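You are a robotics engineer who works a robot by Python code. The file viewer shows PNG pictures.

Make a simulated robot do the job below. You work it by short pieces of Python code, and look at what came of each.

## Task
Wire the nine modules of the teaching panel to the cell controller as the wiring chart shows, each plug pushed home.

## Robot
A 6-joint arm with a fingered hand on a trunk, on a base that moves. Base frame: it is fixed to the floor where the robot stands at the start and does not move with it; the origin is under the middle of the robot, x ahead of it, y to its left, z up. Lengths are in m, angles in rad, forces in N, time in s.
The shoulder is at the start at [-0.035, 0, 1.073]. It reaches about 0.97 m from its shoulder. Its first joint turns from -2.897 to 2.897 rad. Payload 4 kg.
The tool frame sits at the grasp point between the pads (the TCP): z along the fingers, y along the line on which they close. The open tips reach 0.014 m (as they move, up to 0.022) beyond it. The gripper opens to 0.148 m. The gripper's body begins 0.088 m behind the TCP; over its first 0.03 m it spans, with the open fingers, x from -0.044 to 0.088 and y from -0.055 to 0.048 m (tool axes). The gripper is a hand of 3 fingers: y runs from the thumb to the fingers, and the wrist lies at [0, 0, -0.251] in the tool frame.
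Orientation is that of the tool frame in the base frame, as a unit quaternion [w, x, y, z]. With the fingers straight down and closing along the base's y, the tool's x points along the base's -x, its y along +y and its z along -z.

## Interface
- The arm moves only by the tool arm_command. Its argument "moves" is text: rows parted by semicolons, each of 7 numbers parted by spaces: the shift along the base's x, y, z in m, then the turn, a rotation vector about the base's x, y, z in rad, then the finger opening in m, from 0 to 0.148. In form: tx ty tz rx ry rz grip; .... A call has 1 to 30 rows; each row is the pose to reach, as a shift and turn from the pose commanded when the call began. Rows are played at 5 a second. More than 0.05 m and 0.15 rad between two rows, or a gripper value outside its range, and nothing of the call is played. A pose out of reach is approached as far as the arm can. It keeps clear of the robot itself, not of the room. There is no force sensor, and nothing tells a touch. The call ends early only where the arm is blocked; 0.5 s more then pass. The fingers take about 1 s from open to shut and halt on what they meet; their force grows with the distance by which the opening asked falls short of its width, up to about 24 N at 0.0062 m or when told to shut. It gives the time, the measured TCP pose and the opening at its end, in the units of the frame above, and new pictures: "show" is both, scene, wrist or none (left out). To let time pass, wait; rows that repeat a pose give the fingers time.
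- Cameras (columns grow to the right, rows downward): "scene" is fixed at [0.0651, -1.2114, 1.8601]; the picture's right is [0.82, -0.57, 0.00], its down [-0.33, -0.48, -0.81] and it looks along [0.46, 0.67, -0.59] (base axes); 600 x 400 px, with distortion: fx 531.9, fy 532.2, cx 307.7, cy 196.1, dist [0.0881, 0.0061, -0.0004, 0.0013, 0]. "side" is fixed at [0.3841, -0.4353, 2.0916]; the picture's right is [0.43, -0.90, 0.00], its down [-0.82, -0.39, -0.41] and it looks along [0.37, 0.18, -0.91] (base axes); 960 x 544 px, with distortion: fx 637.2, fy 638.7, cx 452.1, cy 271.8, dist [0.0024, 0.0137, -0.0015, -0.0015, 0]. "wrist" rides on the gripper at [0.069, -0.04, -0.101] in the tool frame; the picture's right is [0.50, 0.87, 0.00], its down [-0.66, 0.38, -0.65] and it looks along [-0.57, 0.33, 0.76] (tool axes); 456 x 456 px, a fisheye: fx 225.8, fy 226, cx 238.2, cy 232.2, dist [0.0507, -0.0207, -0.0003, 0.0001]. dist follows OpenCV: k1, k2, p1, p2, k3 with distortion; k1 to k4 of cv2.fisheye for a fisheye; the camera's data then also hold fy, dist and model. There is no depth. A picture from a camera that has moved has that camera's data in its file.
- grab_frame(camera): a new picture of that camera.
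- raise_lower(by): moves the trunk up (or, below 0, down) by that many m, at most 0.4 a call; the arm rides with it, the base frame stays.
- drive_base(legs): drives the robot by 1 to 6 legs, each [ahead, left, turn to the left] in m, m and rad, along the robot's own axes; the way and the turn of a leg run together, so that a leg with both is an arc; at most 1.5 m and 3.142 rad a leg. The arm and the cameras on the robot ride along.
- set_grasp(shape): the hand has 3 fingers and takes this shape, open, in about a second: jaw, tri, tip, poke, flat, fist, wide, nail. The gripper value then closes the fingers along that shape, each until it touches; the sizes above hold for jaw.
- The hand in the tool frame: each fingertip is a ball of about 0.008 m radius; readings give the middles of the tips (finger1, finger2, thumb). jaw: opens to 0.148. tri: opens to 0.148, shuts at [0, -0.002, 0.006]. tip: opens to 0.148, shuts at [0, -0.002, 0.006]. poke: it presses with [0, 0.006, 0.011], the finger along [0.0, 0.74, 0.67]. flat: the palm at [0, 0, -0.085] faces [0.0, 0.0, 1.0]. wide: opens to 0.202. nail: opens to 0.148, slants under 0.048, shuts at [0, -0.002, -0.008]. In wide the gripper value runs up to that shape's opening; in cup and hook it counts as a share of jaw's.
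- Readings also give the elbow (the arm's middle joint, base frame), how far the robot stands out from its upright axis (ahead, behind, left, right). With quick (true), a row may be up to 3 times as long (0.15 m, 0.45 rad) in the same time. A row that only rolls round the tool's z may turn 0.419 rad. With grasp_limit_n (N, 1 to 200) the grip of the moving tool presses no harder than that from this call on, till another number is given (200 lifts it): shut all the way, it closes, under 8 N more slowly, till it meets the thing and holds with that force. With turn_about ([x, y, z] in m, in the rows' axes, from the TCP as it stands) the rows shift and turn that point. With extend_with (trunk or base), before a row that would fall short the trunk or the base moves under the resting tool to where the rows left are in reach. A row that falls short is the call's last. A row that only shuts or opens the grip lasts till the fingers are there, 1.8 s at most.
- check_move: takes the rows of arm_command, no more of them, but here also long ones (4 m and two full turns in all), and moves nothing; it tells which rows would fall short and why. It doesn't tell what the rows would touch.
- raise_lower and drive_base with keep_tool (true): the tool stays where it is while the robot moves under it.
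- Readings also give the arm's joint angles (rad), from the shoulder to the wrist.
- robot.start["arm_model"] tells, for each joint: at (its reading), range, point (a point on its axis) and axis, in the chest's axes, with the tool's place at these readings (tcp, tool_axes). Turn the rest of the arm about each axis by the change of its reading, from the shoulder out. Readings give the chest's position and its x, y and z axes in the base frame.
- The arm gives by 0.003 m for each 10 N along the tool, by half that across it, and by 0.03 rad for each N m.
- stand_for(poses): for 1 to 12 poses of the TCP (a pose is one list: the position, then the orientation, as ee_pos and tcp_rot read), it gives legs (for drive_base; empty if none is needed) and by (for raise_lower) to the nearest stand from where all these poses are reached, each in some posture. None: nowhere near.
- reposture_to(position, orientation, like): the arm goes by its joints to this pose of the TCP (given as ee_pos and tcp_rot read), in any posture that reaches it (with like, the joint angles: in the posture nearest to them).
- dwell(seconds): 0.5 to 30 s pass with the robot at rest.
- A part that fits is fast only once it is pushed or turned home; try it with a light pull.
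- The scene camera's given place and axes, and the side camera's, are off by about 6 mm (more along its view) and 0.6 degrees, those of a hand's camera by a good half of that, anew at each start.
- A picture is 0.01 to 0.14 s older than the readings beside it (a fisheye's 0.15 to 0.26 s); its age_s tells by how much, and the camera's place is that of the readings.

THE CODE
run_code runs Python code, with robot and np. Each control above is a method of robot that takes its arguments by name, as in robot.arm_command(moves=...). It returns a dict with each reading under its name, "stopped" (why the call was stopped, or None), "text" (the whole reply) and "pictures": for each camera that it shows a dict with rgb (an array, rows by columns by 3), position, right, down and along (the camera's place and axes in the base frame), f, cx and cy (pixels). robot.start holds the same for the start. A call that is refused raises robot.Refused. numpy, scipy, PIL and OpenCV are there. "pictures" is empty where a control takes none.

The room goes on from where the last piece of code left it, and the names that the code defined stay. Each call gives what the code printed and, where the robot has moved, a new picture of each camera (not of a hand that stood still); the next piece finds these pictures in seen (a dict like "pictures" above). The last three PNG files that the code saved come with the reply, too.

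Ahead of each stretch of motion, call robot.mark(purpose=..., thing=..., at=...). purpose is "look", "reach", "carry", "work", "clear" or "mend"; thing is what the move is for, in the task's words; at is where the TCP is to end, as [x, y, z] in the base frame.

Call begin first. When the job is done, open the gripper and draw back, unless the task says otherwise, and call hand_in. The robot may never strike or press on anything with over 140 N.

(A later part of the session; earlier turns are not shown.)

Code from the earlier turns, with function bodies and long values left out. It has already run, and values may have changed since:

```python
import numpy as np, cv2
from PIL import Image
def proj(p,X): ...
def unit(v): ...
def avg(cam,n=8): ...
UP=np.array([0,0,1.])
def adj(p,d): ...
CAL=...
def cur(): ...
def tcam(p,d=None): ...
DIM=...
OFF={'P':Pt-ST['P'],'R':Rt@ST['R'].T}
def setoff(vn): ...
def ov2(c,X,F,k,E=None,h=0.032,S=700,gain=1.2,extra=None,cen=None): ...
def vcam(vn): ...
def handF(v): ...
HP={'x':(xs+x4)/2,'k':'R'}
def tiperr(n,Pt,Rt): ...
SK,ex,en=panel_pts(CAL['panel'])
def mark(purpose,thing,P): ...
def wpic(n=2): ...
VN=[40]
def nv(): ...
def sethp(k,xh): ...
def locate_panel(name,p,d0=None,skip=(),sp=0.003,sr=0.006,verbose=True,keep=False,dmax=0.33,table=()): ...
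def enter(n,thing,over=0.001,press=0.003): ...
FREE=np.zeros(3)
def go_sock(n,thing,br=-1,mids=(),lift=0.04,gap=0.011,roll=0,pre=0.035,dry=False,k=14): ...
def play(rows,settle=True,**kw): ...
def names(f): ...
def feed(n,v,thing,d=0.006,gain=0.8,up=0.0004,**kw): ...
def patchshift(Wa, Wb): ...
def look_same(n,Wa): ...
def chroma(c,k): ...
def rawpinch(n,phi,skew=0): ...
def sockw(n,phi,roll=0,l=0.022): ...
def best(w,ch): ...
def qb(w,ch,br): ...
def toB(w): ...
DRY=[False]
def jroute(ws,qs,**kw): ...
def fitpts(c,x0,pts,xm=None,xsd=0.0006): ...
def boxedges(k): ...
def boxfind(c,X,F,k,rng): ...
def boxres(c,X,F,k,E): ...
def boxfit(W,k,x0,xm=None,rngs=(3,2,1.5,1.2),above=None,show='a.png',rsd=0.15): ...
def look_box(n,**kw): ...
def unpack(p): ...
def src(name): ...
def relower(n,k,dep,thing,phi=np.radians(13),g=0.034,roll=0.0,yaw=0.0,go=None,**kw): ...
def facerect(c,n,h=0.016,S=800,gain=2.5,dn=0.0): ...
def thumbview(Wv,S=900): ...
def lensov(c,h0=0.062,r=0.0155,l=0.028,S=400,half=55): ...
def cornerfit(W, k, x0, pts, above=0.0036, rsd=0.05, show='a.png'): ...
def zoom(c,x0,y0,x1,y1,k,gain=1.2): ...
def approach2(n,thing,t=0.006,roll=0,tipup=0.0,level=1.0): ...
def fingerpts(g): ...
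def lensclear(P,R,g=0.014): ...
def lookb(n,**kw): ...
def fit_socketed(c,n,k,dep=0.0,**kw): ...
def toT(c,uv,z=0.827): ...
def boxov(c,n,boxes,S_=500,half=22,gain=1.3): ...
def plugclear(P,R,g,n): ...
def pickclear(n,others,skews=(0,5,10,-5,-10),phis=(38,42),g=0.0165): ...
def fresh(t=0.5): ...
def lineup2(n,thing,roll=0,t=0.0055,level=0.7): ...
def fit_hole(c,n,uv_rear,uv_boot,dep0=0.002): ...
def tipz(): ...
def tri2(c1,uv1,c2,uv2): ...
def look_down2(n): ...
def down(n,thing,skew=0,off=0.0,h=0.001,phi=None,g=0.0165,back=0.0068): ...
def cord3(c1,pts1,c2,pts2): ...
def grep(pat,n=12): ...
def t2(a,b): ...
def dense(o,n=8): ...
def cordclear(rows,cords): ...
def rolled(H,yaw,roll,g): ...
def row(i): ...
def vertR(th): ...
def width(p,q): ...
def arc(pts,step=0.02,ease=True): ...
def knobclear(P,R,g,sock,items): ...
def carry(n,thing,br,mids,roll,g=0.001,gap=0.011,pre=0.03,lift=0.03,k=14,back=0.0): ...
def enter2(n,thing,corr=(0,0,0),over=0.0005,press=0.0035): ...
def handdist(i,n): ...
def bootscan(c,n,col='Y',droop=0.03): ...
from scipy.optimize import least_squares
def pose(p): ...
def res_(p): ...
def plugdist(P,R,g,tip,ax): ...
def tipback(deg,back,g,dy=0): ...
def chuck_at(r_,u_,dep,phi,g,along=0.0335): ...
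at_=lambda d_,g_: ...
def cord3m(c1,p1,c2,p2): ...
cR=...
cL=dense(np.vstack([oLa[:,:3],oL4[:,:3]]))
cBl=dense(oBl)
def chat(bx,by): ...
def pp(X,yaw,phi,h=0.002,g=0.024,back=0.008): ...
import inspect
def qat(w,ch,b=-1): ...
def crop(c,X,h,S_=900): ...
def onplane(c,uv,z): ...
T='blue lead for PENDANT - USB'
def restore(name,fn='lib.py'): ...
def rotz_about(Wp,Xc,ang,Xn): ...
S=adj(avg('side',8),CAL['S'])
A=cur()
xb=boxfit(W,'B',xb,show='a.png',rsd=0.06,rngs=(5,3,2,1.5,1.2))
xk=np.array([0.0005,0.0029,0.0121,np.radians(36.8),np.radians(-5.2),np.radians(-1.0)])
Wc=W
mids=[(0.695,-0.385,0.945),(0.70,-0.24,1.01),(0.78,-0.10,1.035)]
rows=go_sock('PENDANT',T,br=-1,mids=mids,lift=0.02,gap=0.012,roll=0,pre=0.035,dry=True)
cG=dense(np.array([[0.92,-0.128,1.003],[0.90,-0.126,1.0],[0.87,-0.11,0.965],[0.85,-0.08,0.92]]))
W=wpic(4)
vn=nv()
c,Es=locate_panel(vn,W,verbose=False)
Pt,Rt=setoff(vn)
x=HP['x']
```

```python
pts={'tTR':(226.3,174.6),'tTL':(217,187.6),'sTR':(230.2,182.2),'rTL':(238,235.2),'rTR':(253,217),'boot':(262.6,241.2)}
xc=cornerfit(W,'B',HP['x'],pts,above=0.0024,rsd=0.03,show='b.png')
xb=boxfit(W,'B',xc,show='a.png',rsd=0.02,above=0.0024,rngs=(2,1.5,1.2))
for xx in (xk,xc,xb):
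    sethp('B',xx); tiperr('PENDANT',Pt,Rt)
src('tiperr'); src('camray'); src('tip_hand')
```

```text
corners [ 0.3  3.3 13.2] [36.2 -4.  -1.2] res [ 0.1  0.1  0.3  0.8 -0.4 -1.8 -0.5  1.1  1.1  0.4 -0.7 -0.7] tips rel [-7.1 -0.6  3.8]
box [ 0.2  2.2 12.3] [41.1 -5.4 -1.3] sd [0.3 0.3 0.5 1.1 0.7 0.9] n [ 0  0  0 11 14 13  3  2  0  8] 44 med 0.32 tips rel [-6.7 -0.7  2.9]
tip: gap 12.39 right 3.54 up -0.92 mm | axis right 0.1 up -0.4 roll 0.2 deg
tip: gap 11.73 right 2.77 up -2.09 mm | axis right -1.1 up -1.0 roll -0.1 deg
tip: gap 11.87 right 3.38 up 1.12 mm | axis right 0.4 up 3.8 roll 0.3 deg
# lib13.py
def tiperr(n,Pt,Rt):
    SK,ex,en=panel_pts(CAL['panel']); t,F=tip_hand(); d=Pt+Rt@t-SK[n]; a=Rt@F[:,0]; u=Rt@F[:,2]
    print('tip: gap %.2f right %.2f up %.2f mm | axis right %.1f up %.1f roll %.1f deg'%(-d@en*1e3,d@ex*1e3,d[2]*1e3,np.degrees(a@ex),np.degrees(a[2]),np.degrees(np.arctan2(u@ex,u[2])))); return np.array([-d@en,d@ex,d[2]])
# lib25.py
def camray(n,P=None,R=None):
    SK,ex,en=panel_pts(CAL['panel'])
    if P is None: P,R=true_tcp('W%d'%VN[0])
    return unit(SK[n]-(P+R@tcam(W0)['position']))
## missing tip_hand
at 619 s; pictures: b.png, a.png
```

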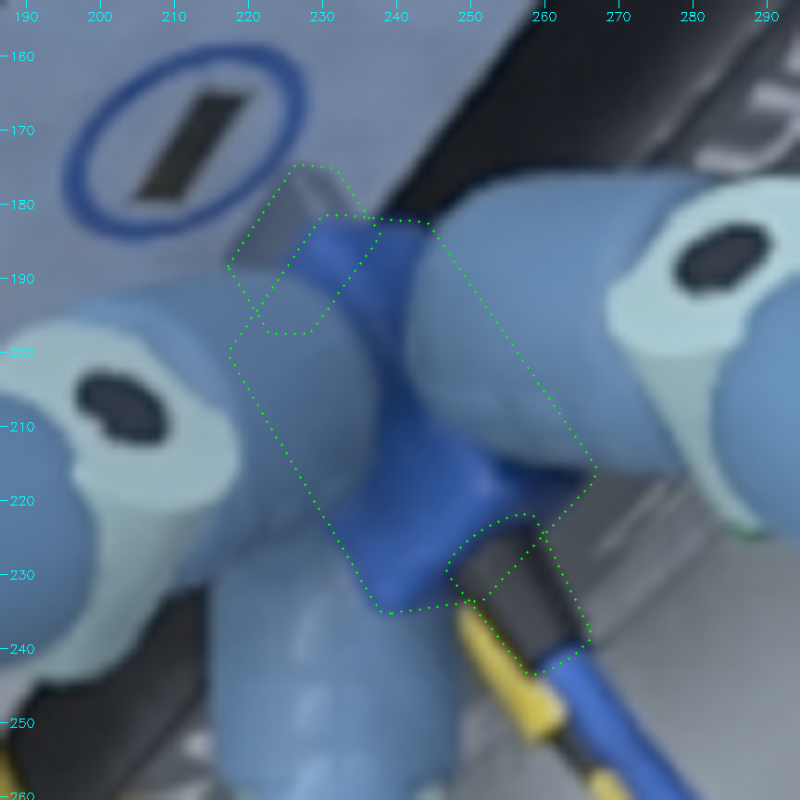

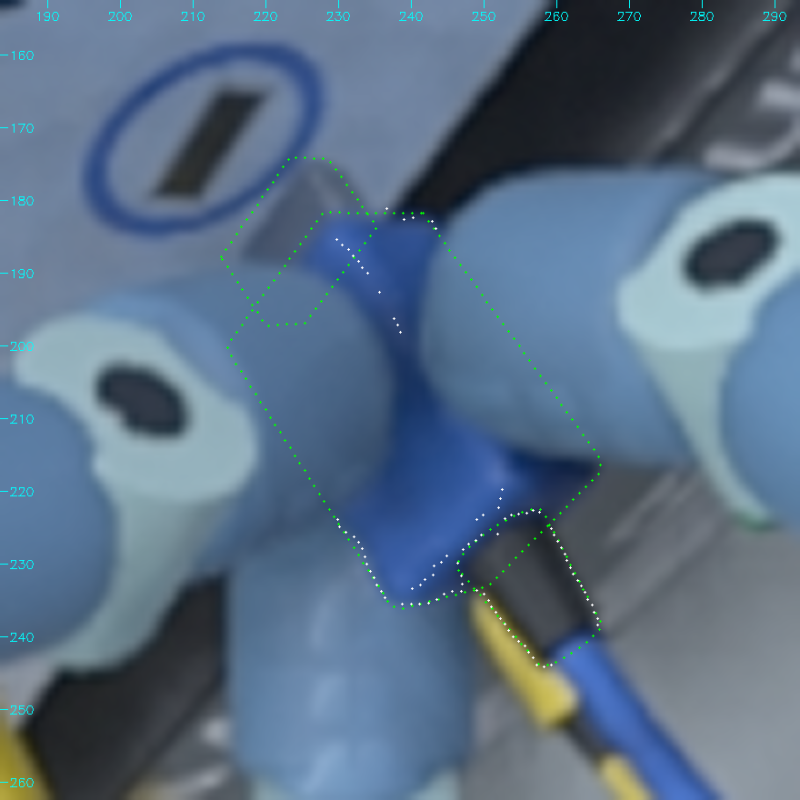

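```python
xm=(xk+xc)/2; sethp('B',xm); tiperr('PENDANT',Pt,Rt)
c=vcam('W%d'%VN[0]); Image.fromarray(facerect(c,'PENDANT',S=800,gain=1.3)).save('a.png'); src('facerect')
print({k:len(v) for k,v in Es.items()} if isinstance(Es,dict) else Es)
```

```text
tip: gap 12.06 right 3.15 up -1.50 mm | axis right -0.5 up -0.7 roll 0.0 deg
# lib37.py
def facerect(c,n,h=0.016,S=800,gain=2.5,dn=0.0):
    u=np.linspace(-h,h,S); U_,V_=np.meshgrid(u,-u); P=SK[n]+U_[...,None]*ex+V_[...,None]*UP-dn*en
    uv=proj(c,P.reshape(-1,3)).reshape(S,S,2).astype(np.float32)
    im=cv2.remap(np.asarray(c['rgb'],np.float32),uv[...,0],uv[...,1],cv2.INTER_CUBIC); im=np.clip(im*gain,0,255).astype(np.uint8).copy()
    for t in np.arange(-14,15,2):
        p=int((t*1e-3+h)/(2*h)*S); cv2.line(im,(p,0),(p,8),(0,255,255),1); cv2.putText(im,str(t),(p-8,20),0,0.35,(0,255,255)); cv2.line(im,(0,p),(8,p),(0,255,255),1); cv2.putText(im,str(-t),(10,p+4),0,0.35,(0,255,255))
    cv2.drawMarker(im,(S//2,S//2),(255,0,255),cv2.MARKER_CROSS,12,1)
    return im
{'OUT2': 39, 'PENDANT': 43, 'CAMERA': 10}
at 619 s; pictures: a.png
```

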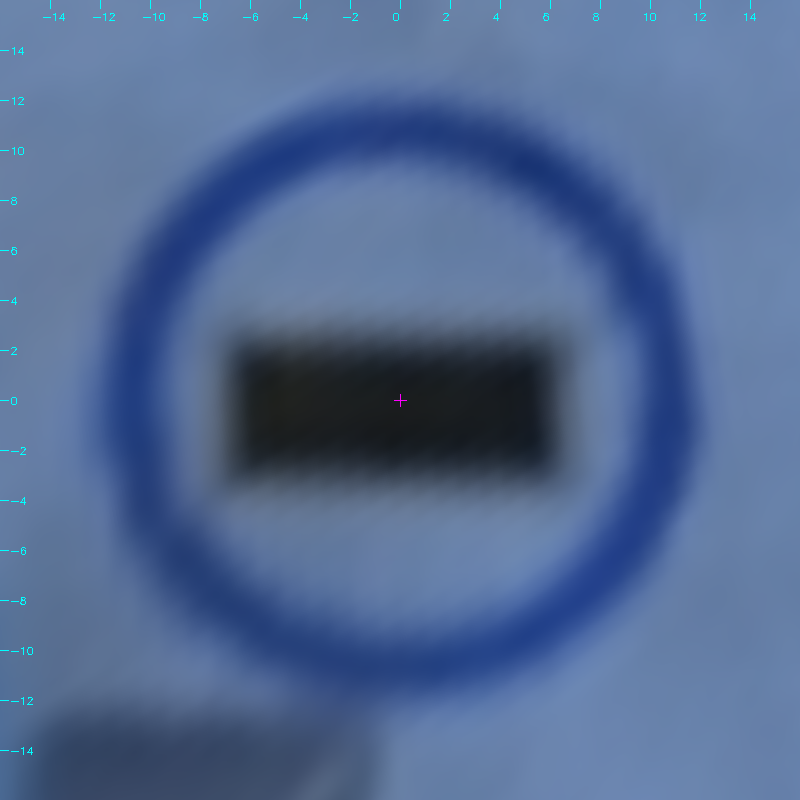

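```python
Wa=W; approach2('PENDANT',T,t=0.0055,tipup=0.5); fresh(); s,e=look_same('PENDANT',Wa)
W=wpic(4); crop(W['rgb'],185,135,295,275,8,'b.png',grid=10,gain=1.5)
Image.fromarray(facerect(vcam('W%d'%VN[0]),'PENDANT',S=800,gain=1.3)).save('c.png')
```

```text
t 620.3 err [ 2.  -1.2  0.2] [4. 6. 2.] gap 0.0138 tips [[14.2, 2.9, 5.5], [-13.7, 5.9, 5.1], [-0.4, -7.9, 2.8]] q [-0.66, 0.53, 0.0, 1.56, 1.55, -0.42, 1.8]
true-cmd mm [ 0.4 -2.   0.7] mrad [3.7 6.8 6.4]
plug shift px (np.float64(-0.4), np.float64(0.8), 0.835)
tip: gap 2.30 right 2.57 up 3.16 mm | axis right -0.5 up 0.4 roll 0.1 deg
along ray 4.7 across [ 0.3 -0.2  0.1]
at 621 s; pictures: scene, wrist, side, a.png, b.png, c.png
```

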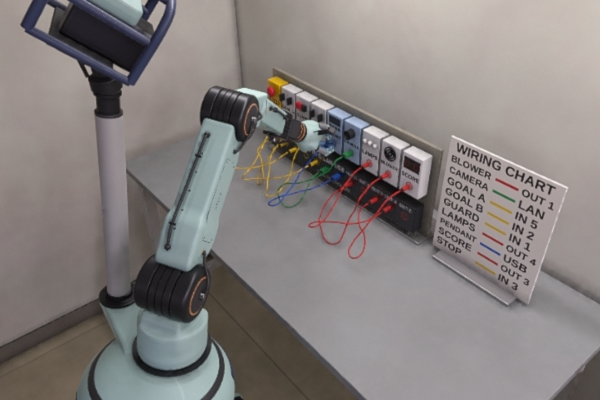

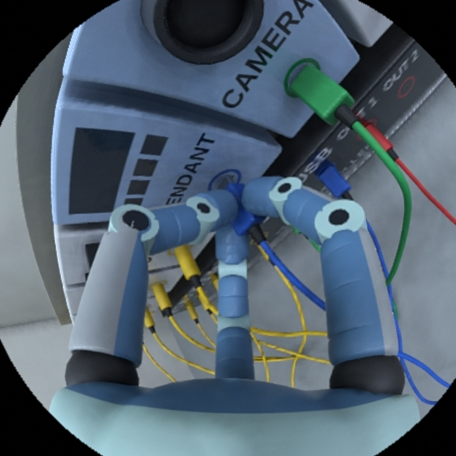

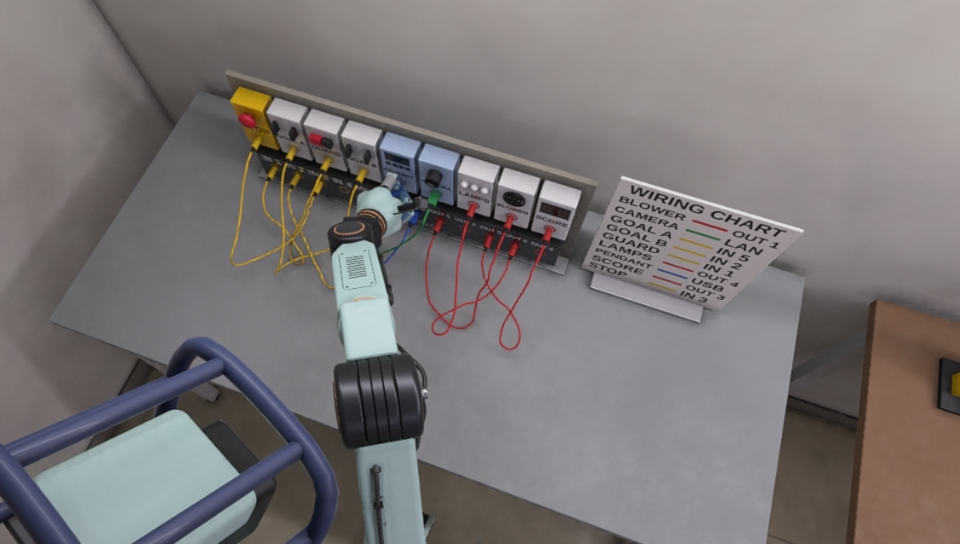

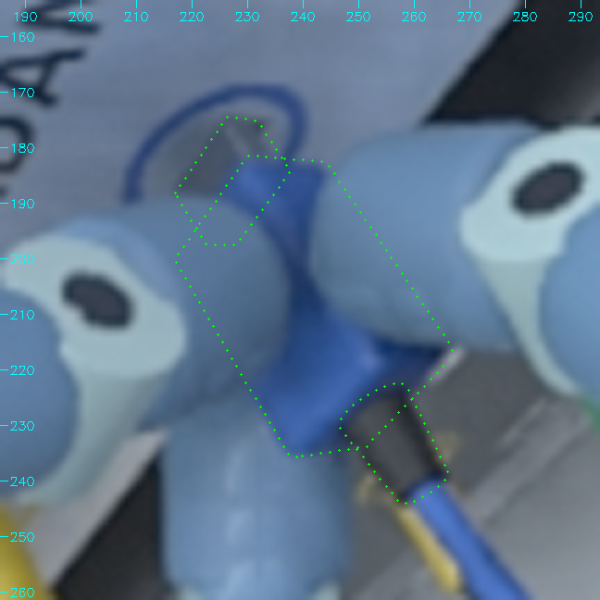

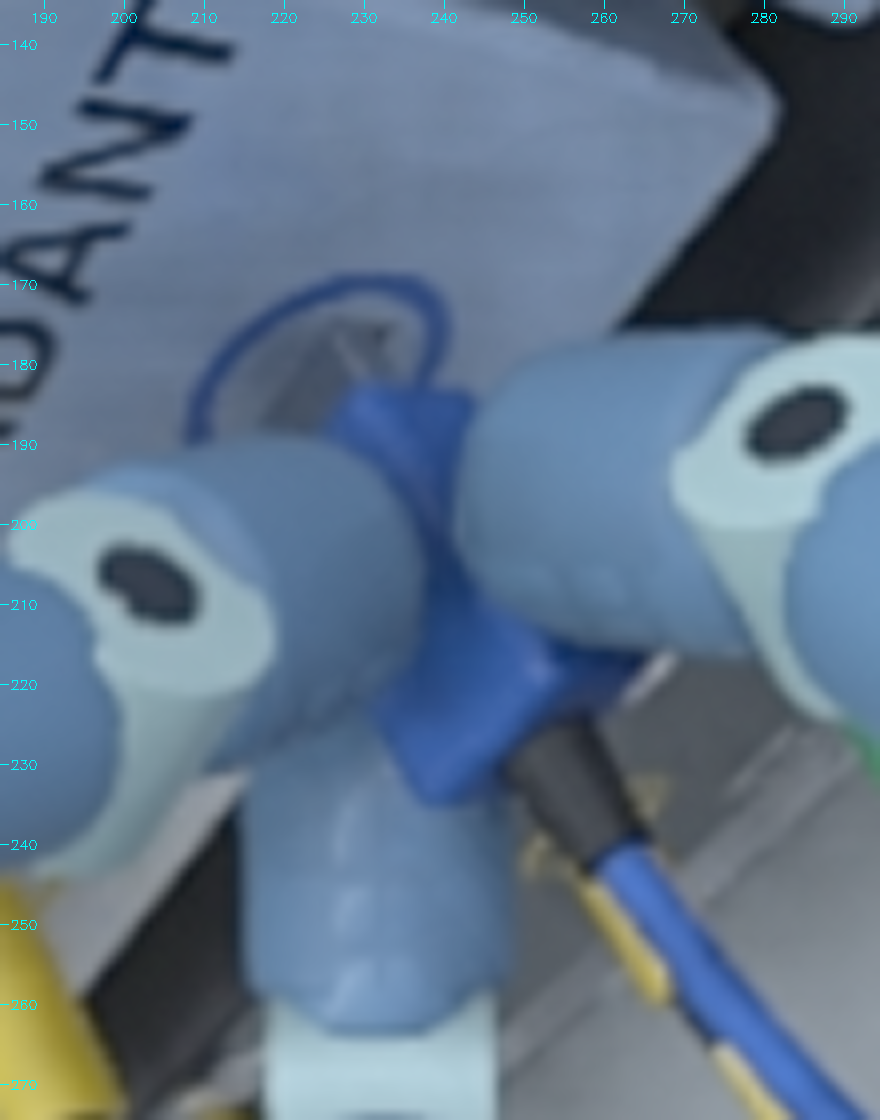

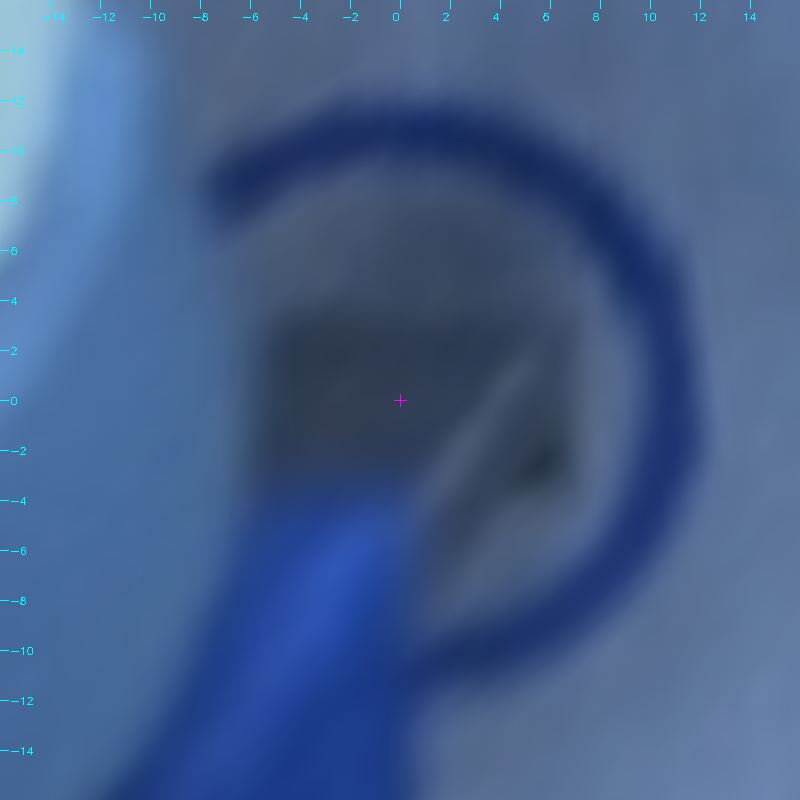

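```python
Wa=W; enter('PENDANT',T,over=0.0006,press=0.004); fresh()
W=wpic(4); vn=nv(); c,Es=locate_panel(vn,W,verbose=False); Pt,Rt=setoff(vn); print('plug shift px',patchshift(Wa,W),'load %.1f'%((FREE-OFF['P'])@en*1e3)); e=tiperr('PENDANT',Pt,Rt)
x=HP['x']; Image.fromarray(ov2(tcam(W),x[:3],handF(x[3:]),'B',np.zeros((0,3)),S=800,h=0.032,gain=1.5)).save('a.png')
crop(W['rgb'],195,155,285,255,10,'b.png',grid=10,gain=1.5)
Image.fromarray(facerect(vcam('W%d'%VN[0]),'PENDANT',S=800,gain=1.5)).save('c.png')
```

```text
along ray 4.7 across [ 0.3 -0.2  0.1]
t 621.7 err [-0.5 -0.9  0.6] [4. 6. 2.] gap 0.0146 tips [[13.9, 4.4, 5.3], [-13.7, 5.9, 5.1], [0.2, -7.9, 1.8]] q [-0.66, 0.55, 0.0, 1.54, 1.56, -0.41, 1.78]
true-cmd mm [-2.2 -2.1  1.5] mrad [3.8 7.4 5.7]
plug shift px (np.float64(0.4), np.float64(1.6), 0.973) load 2.5
tip: gap -1.79 right -0.29 up 0.59 mm | axis right -0.4 up 0.4 roll 0.1 deg
at 622 s; pictures: scene, wrist, side, a.png, b.png, c.png
```

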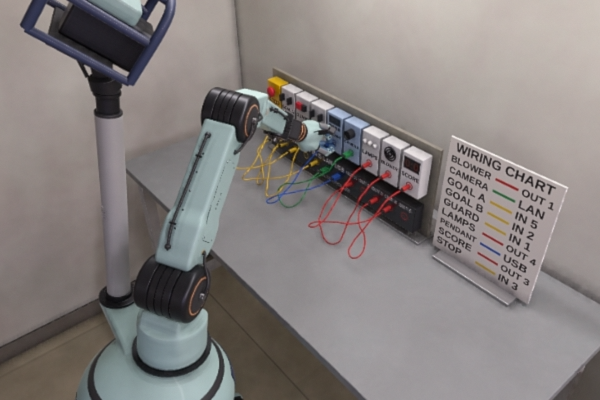

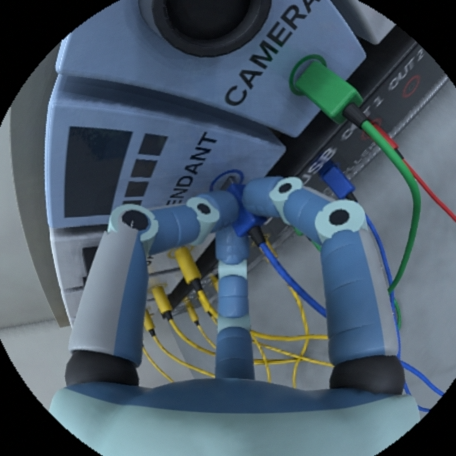

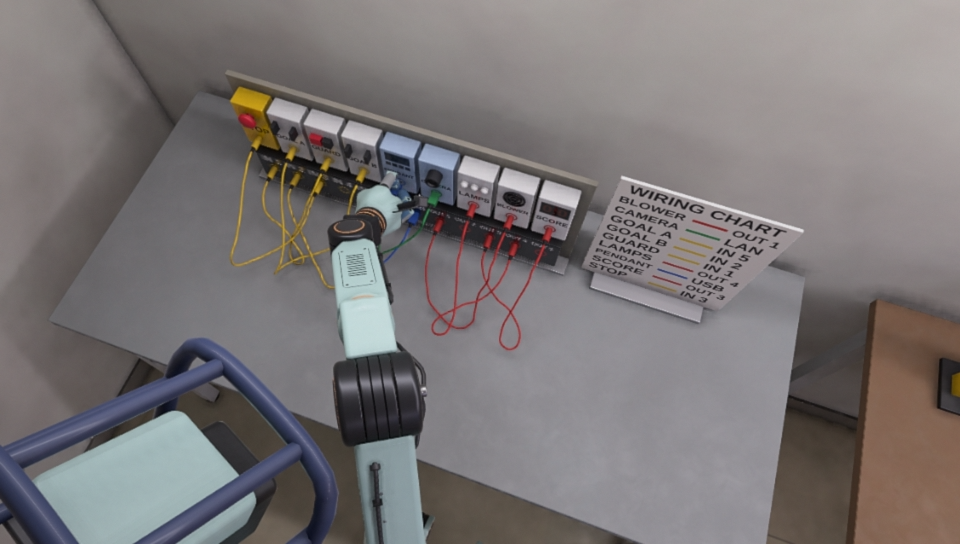

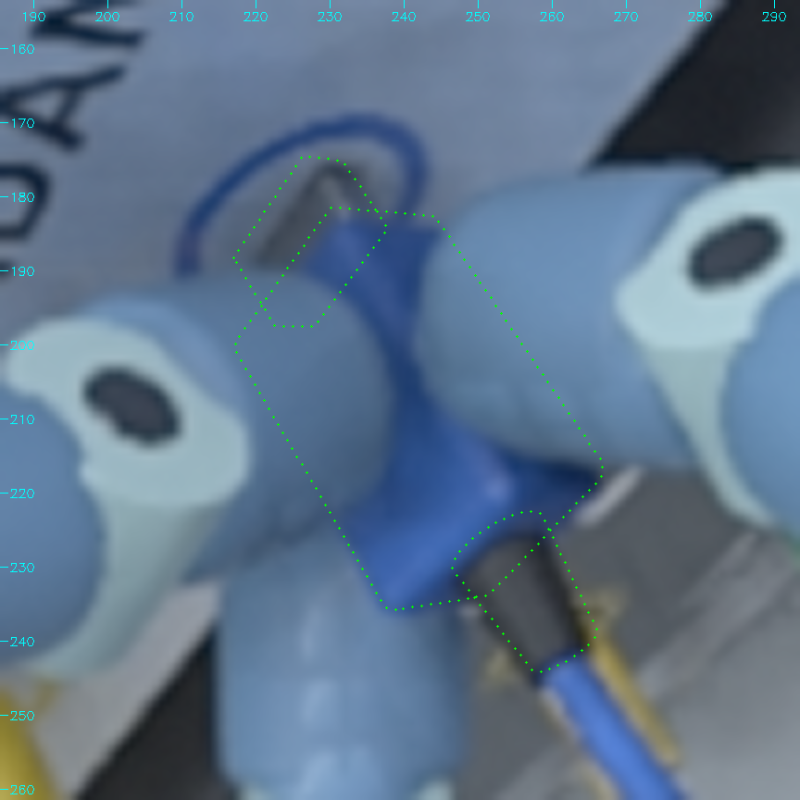

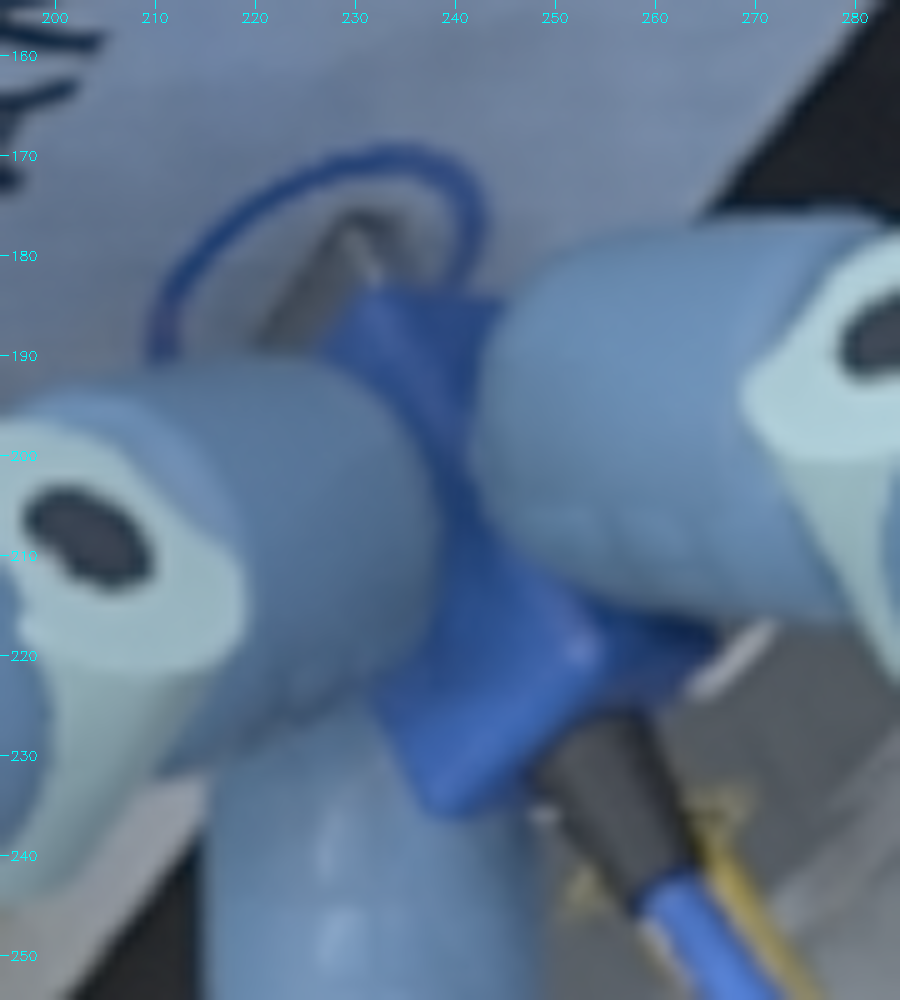

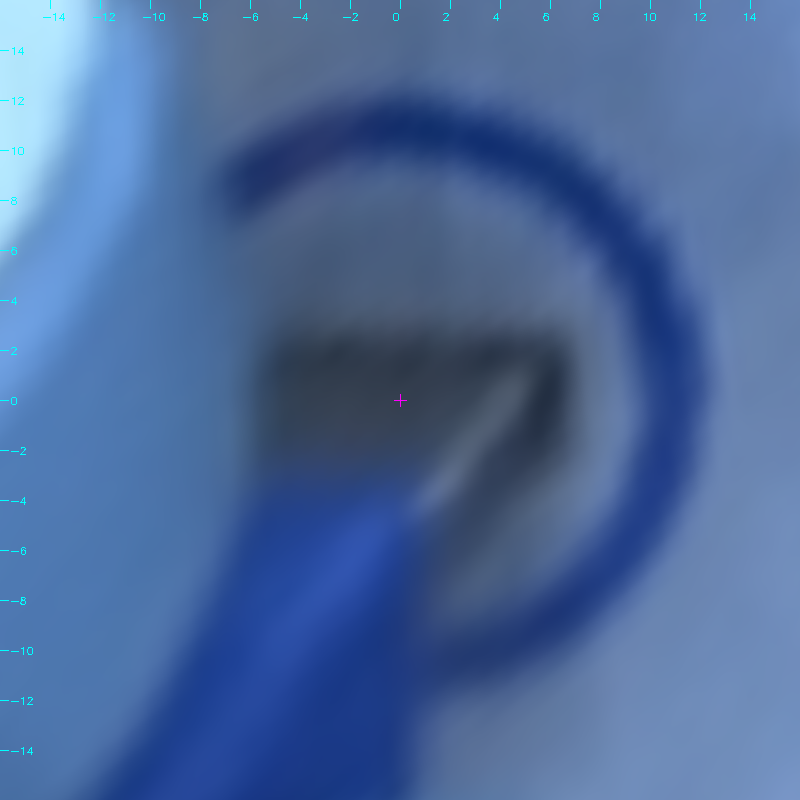

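```python
def sockcorners(c,n,k,pts,dep0=0.001):
    D=DIM[k]; M=[]; U=[]
    for nm,uv in pts.items():
        if nm=='boot': M.append([-D['L']-D['bl'],0,0])
        else: M.append([{'s':0,'r':-D['L']}[nm[0]],D['Wd']/2*(1 if nm[2]=='L' else -1)*0.97,D['H']/2*(1 if nm[1]=='T' else -1)*0.97])
        U.append(uv)
    M=np.array(M); U=np.array(U,float)
    def f(v):
        a=unit(en+ex*v[1]+UP*v[2]); l=unit(np.cross(UP,a)); u=np.cross(a,l); F=np.array([a,l,u]).T
        X=SK[n]+ex*v[3]+UP*v[4]-a*(D['pl']-v[0])+M@F.T
        return np.r_[(proj(c,X)-U).ravel()/0.7,v[3:]/0.0003]
    s=least_squares(f,[dep0,0,0,0,0],x_scale=[1e-3,.03,.03,1e-3,1e-3]); v=s.x
    print('depth %.1f axis right %.1f up %.1f off'%(v[0]*1e3,np.degrees(v[1]),np.degrees(v[2])),np.round(v[3:]*1e3,1),'res',np.round(s.fun[:-2]*0.7,1)); return v
c=vcam('W%d'%VN[0]); d_=SK['PENDANT']-c['position']; print('slopes',d_@ex/(d_@en),d_[2]/(d_@en))
v=sockcorners(c,'PENDANT','B',{'sTR':(232.5,183.8),'rTL':(238.8,236.3),'rTR':(253.5,219.5),'boot':(261.6,243.6)})
X,F,E,v2=fit_socketed(c,'PENDANT','B',dep=0.001,rngs=(3,2,1.5)); Image.fromarray(ov2(c,X,F,'B',E,S=700,gain=1.5,h=0.032)).save('a.png')
```

```text
slopes -0.9102002005944156 -1.1992670034587845
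depth 0.2 axis right -0.7 up -2.6 off [-0.  -0.3] res [-1.  -1.8 -0.9  1.8  0.9  0.2  0.3 -0.2]
PENDANT depth 1.43 (sd 0.40) shoulder gap 6.57 | axis right 2.1 up 0.7 | off 0.03 -0.00 | n 59 med 0.17
at 622 s; pictures: a.png
```

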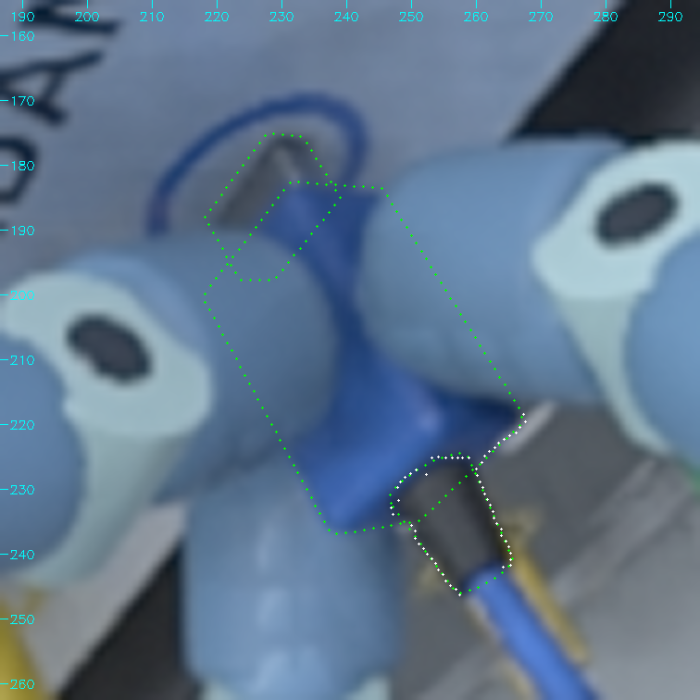

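```python
def lookP():
    global W,c
    fresh(); W=wpic(4); vn=nv(); locate_panel(vn,W,verbose=False); Pt,Rt=setoff(vn); c=vcam('W%d'%VN[0])
    print('plug shift px',patchshift(Wa,W),'load %.1f'%((FREE-OFF['P'])@en*1e3)); e=tiperr('PENDANT',Pt,Rt)
    X,F,E,v2=fit_socketed(c,'PENDANT','B',dep=0.002,rngs=(3,2,1.5)); Image.fromarray(ov2(c,X,F,'B',E,S=700,gain=1.5,h=0.032)).save('a.png')
    crop(W['rgb'],195,155,285,255,10,'b.png',grid=10,gain=1.5)
    Image.fromarray(facerect(c,'PENDANT',S=800,gain=1.5)).save('c.png'); return v2
feed('PENDANT',np.array([0.001,0,0]),T,d=0.0035,up=0.0003,grasp_limit_n=11); v2=lookP()
```

```text
t 623.2 err [-2.4 -1.5  2. ] [4. 6. 2.] gap 0.0137 tips [[14.0, 4.5, 5.5], [-13.7, 5.9, 5.1], [-0.6, -6.3, 1.4]] q [-0.66, 0.55, 0.0, 1.53, 1.57, -0.41, 1.77]
true-cmd mm [-3.6 -2.6  1.4] mrad [4.  8.4 6.8]
plug shift px (np.float64(0.6), np.float64(2.4), 0.945) load 4.0
tip: gap -3.84 right 0.07 up 0.75 mm | axis right -0.5 up 0.3 roll 0.1 deg
PENDANT depth 2.74 (sd 0.45) shoulder gap 5.26 | axis right 0.7 up -0.3 | off -0.07 0.06 | n 54 med 0.17
at 624 s; pictures: scene, wrist, side, a.png, b.png, c.png
```

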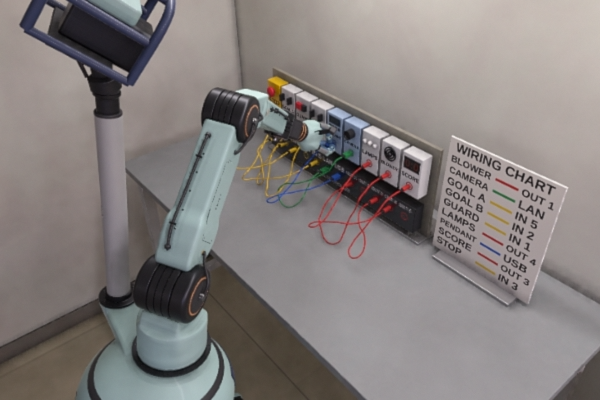

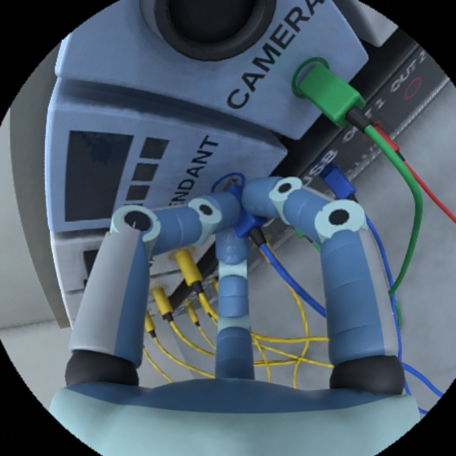

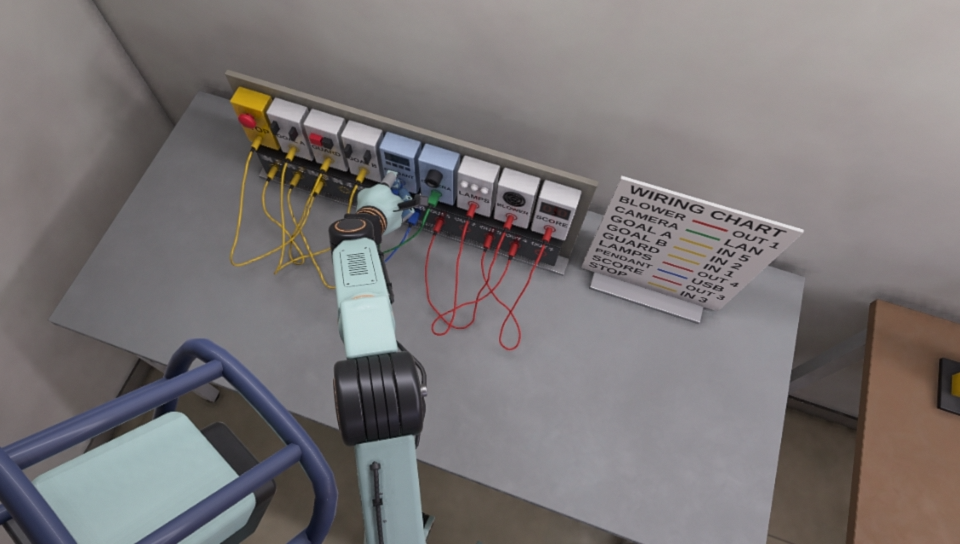

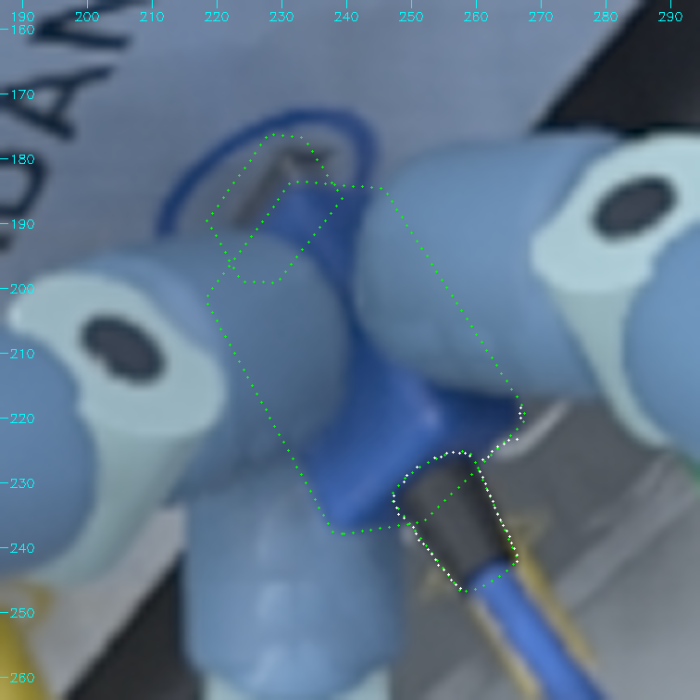

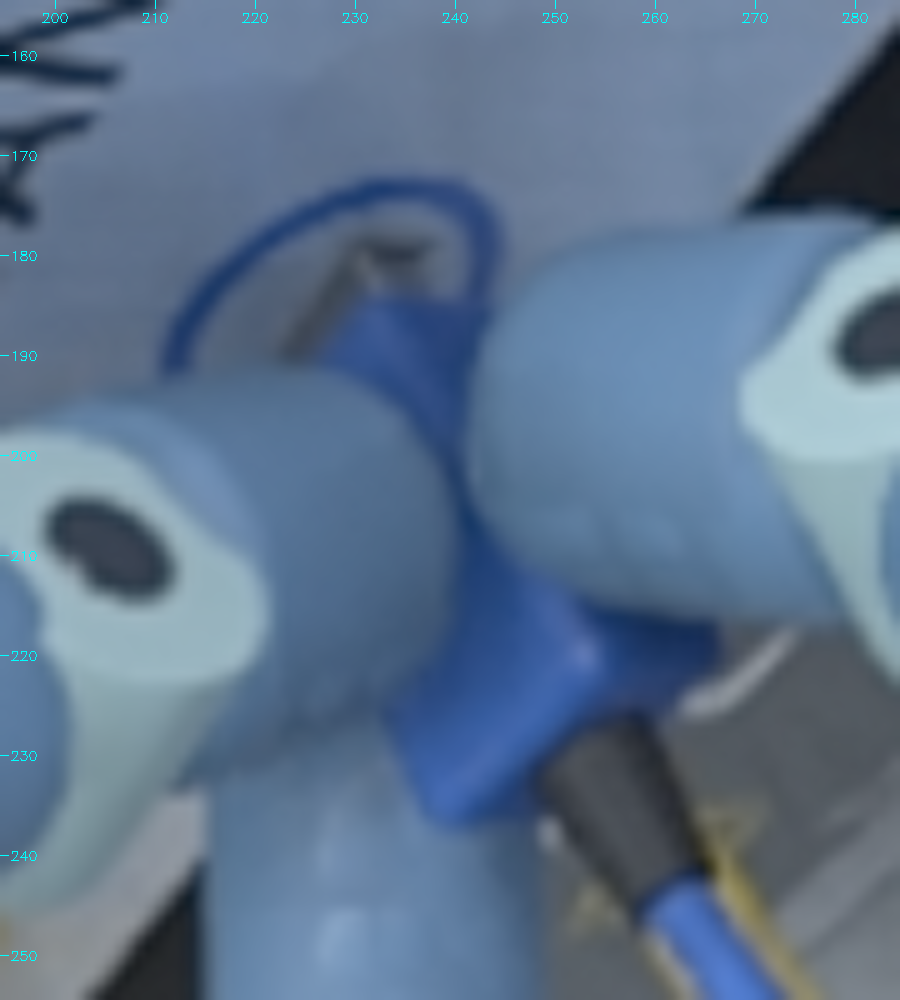

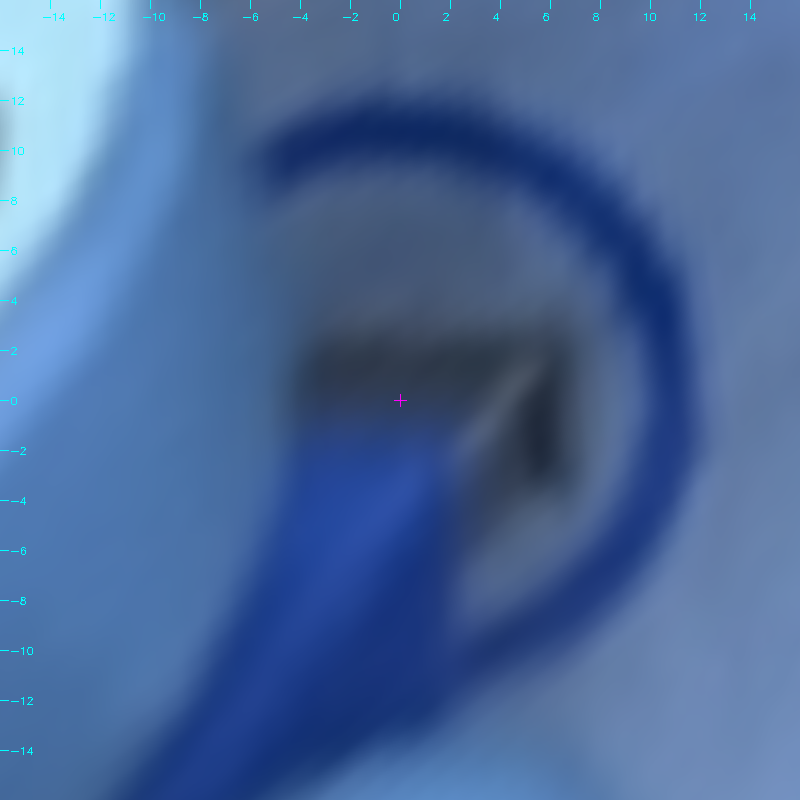

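```python
feed('PENDANT',np.array([0.002,0,0]),T,d=0.0035,up=0.0); v2=lookP()
```

```text
t 624.7 err [-3.7 -0.3  2.5] [1. 7. 4.] gap 0.0152 tips [[13.8, 4.6, 5.0], [-13.7, 5.9, 5.1], [-0.6, -6.3, 1.4]] q [-0.65, 0.56, 0.0, 1.52, 1.59, -0.41, 1.75]
true-cmd mm [-5.3 -2.4  1.8] mrad [2.9 8.8 5.5]
plug shift px (np.float64(1.4), np.float64(4.0), 0.94) load 5.7
tip: gap -5.63 right -0.34 up 1.22 mm | axis right -0.4 up 0.3 roll 0.1 deg
PENDANT depth 3.81 (sd 0.43) shoulder gap 4.19 | axis right 2.6 up -0.3 | off -0.05 0.05 | n 48 med 0.19
at 625 s; pictures: scene, wrist, side, a.png, b.png, c.png
```

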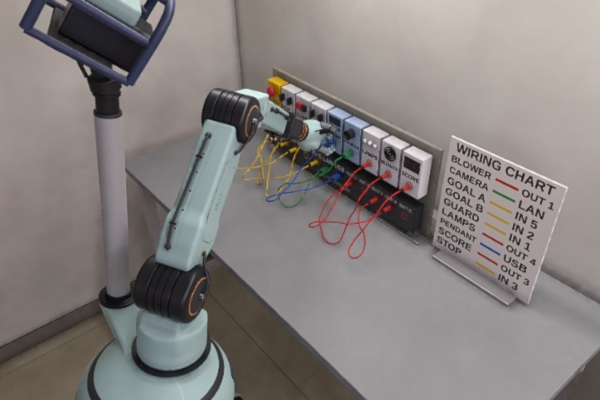

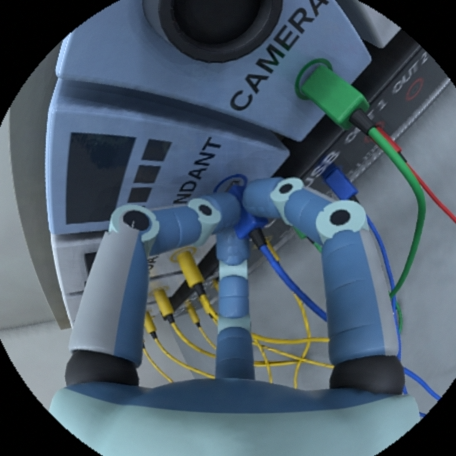

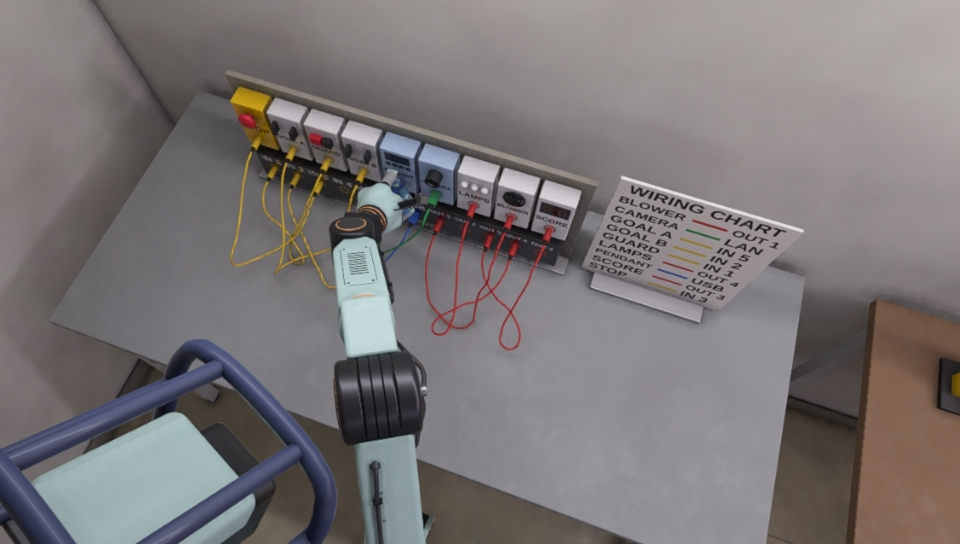

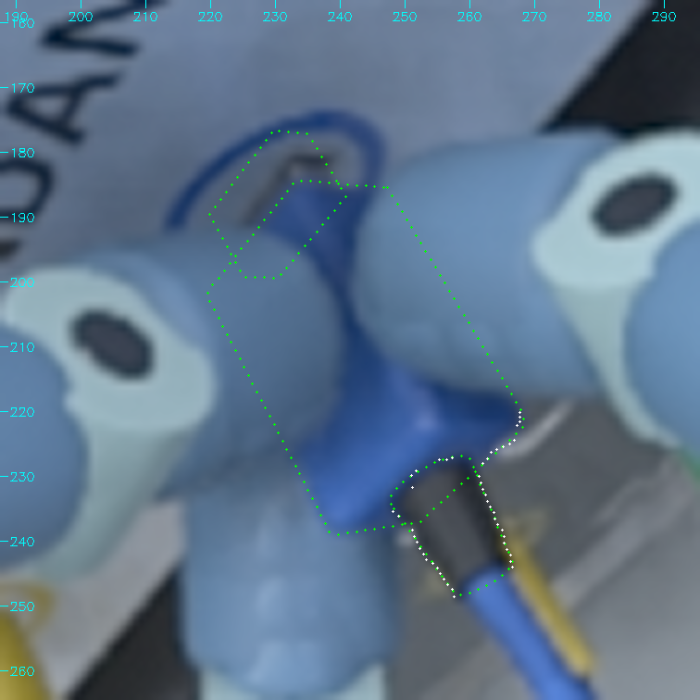

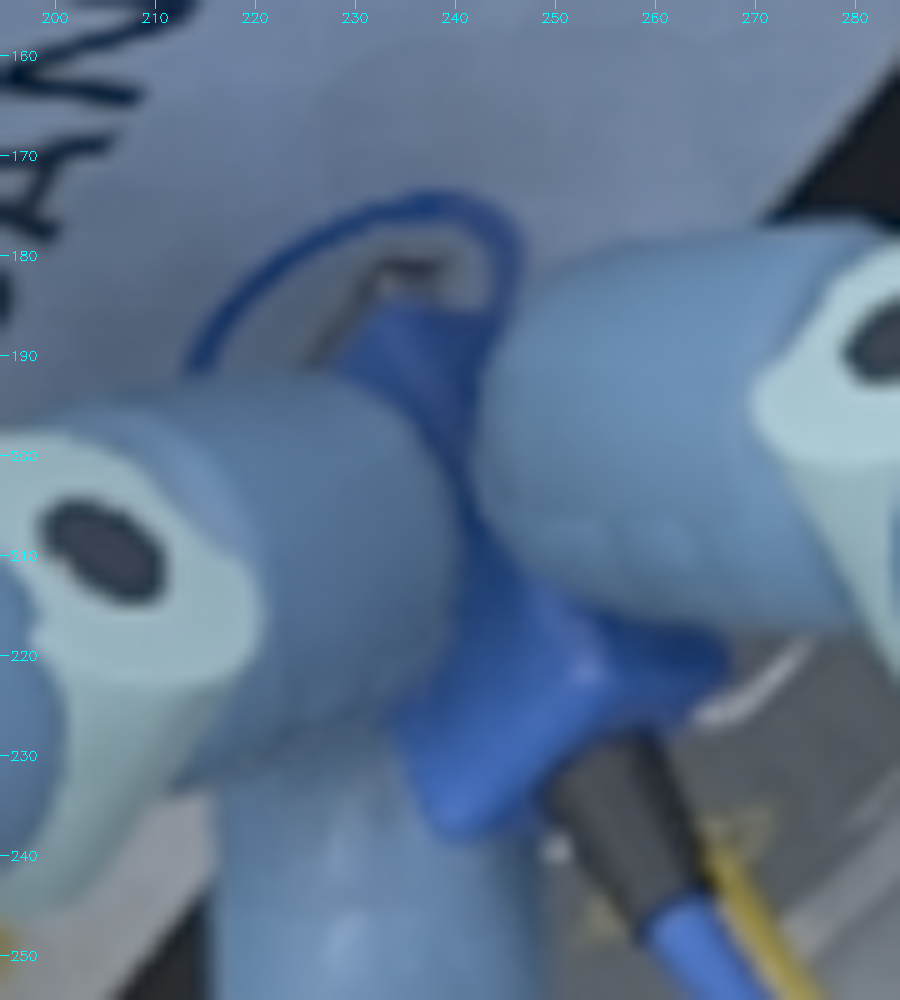

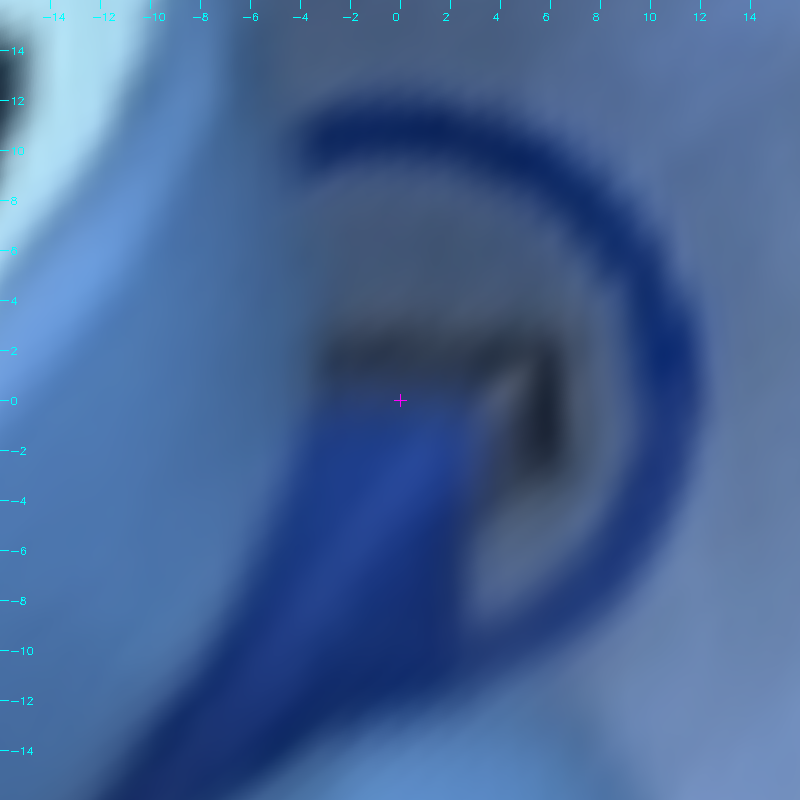

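```python
src('cord3')
crop(S['rgb'],330,160,460,300,7,'a.png',grid=10,gain=1.2)
crop(W['rgb'],280,60,456,400,3,'b.png',grid=20,gain=1.2)
C2=adj(avg('scene',8),CAL['C']); crop(C2['rgb'],255,120,375,220,8,'c.png',grid=10,gain=1.2)
```

```text
## missing cord3
at 625 s; pictures: a.png, b.png, c.png
```

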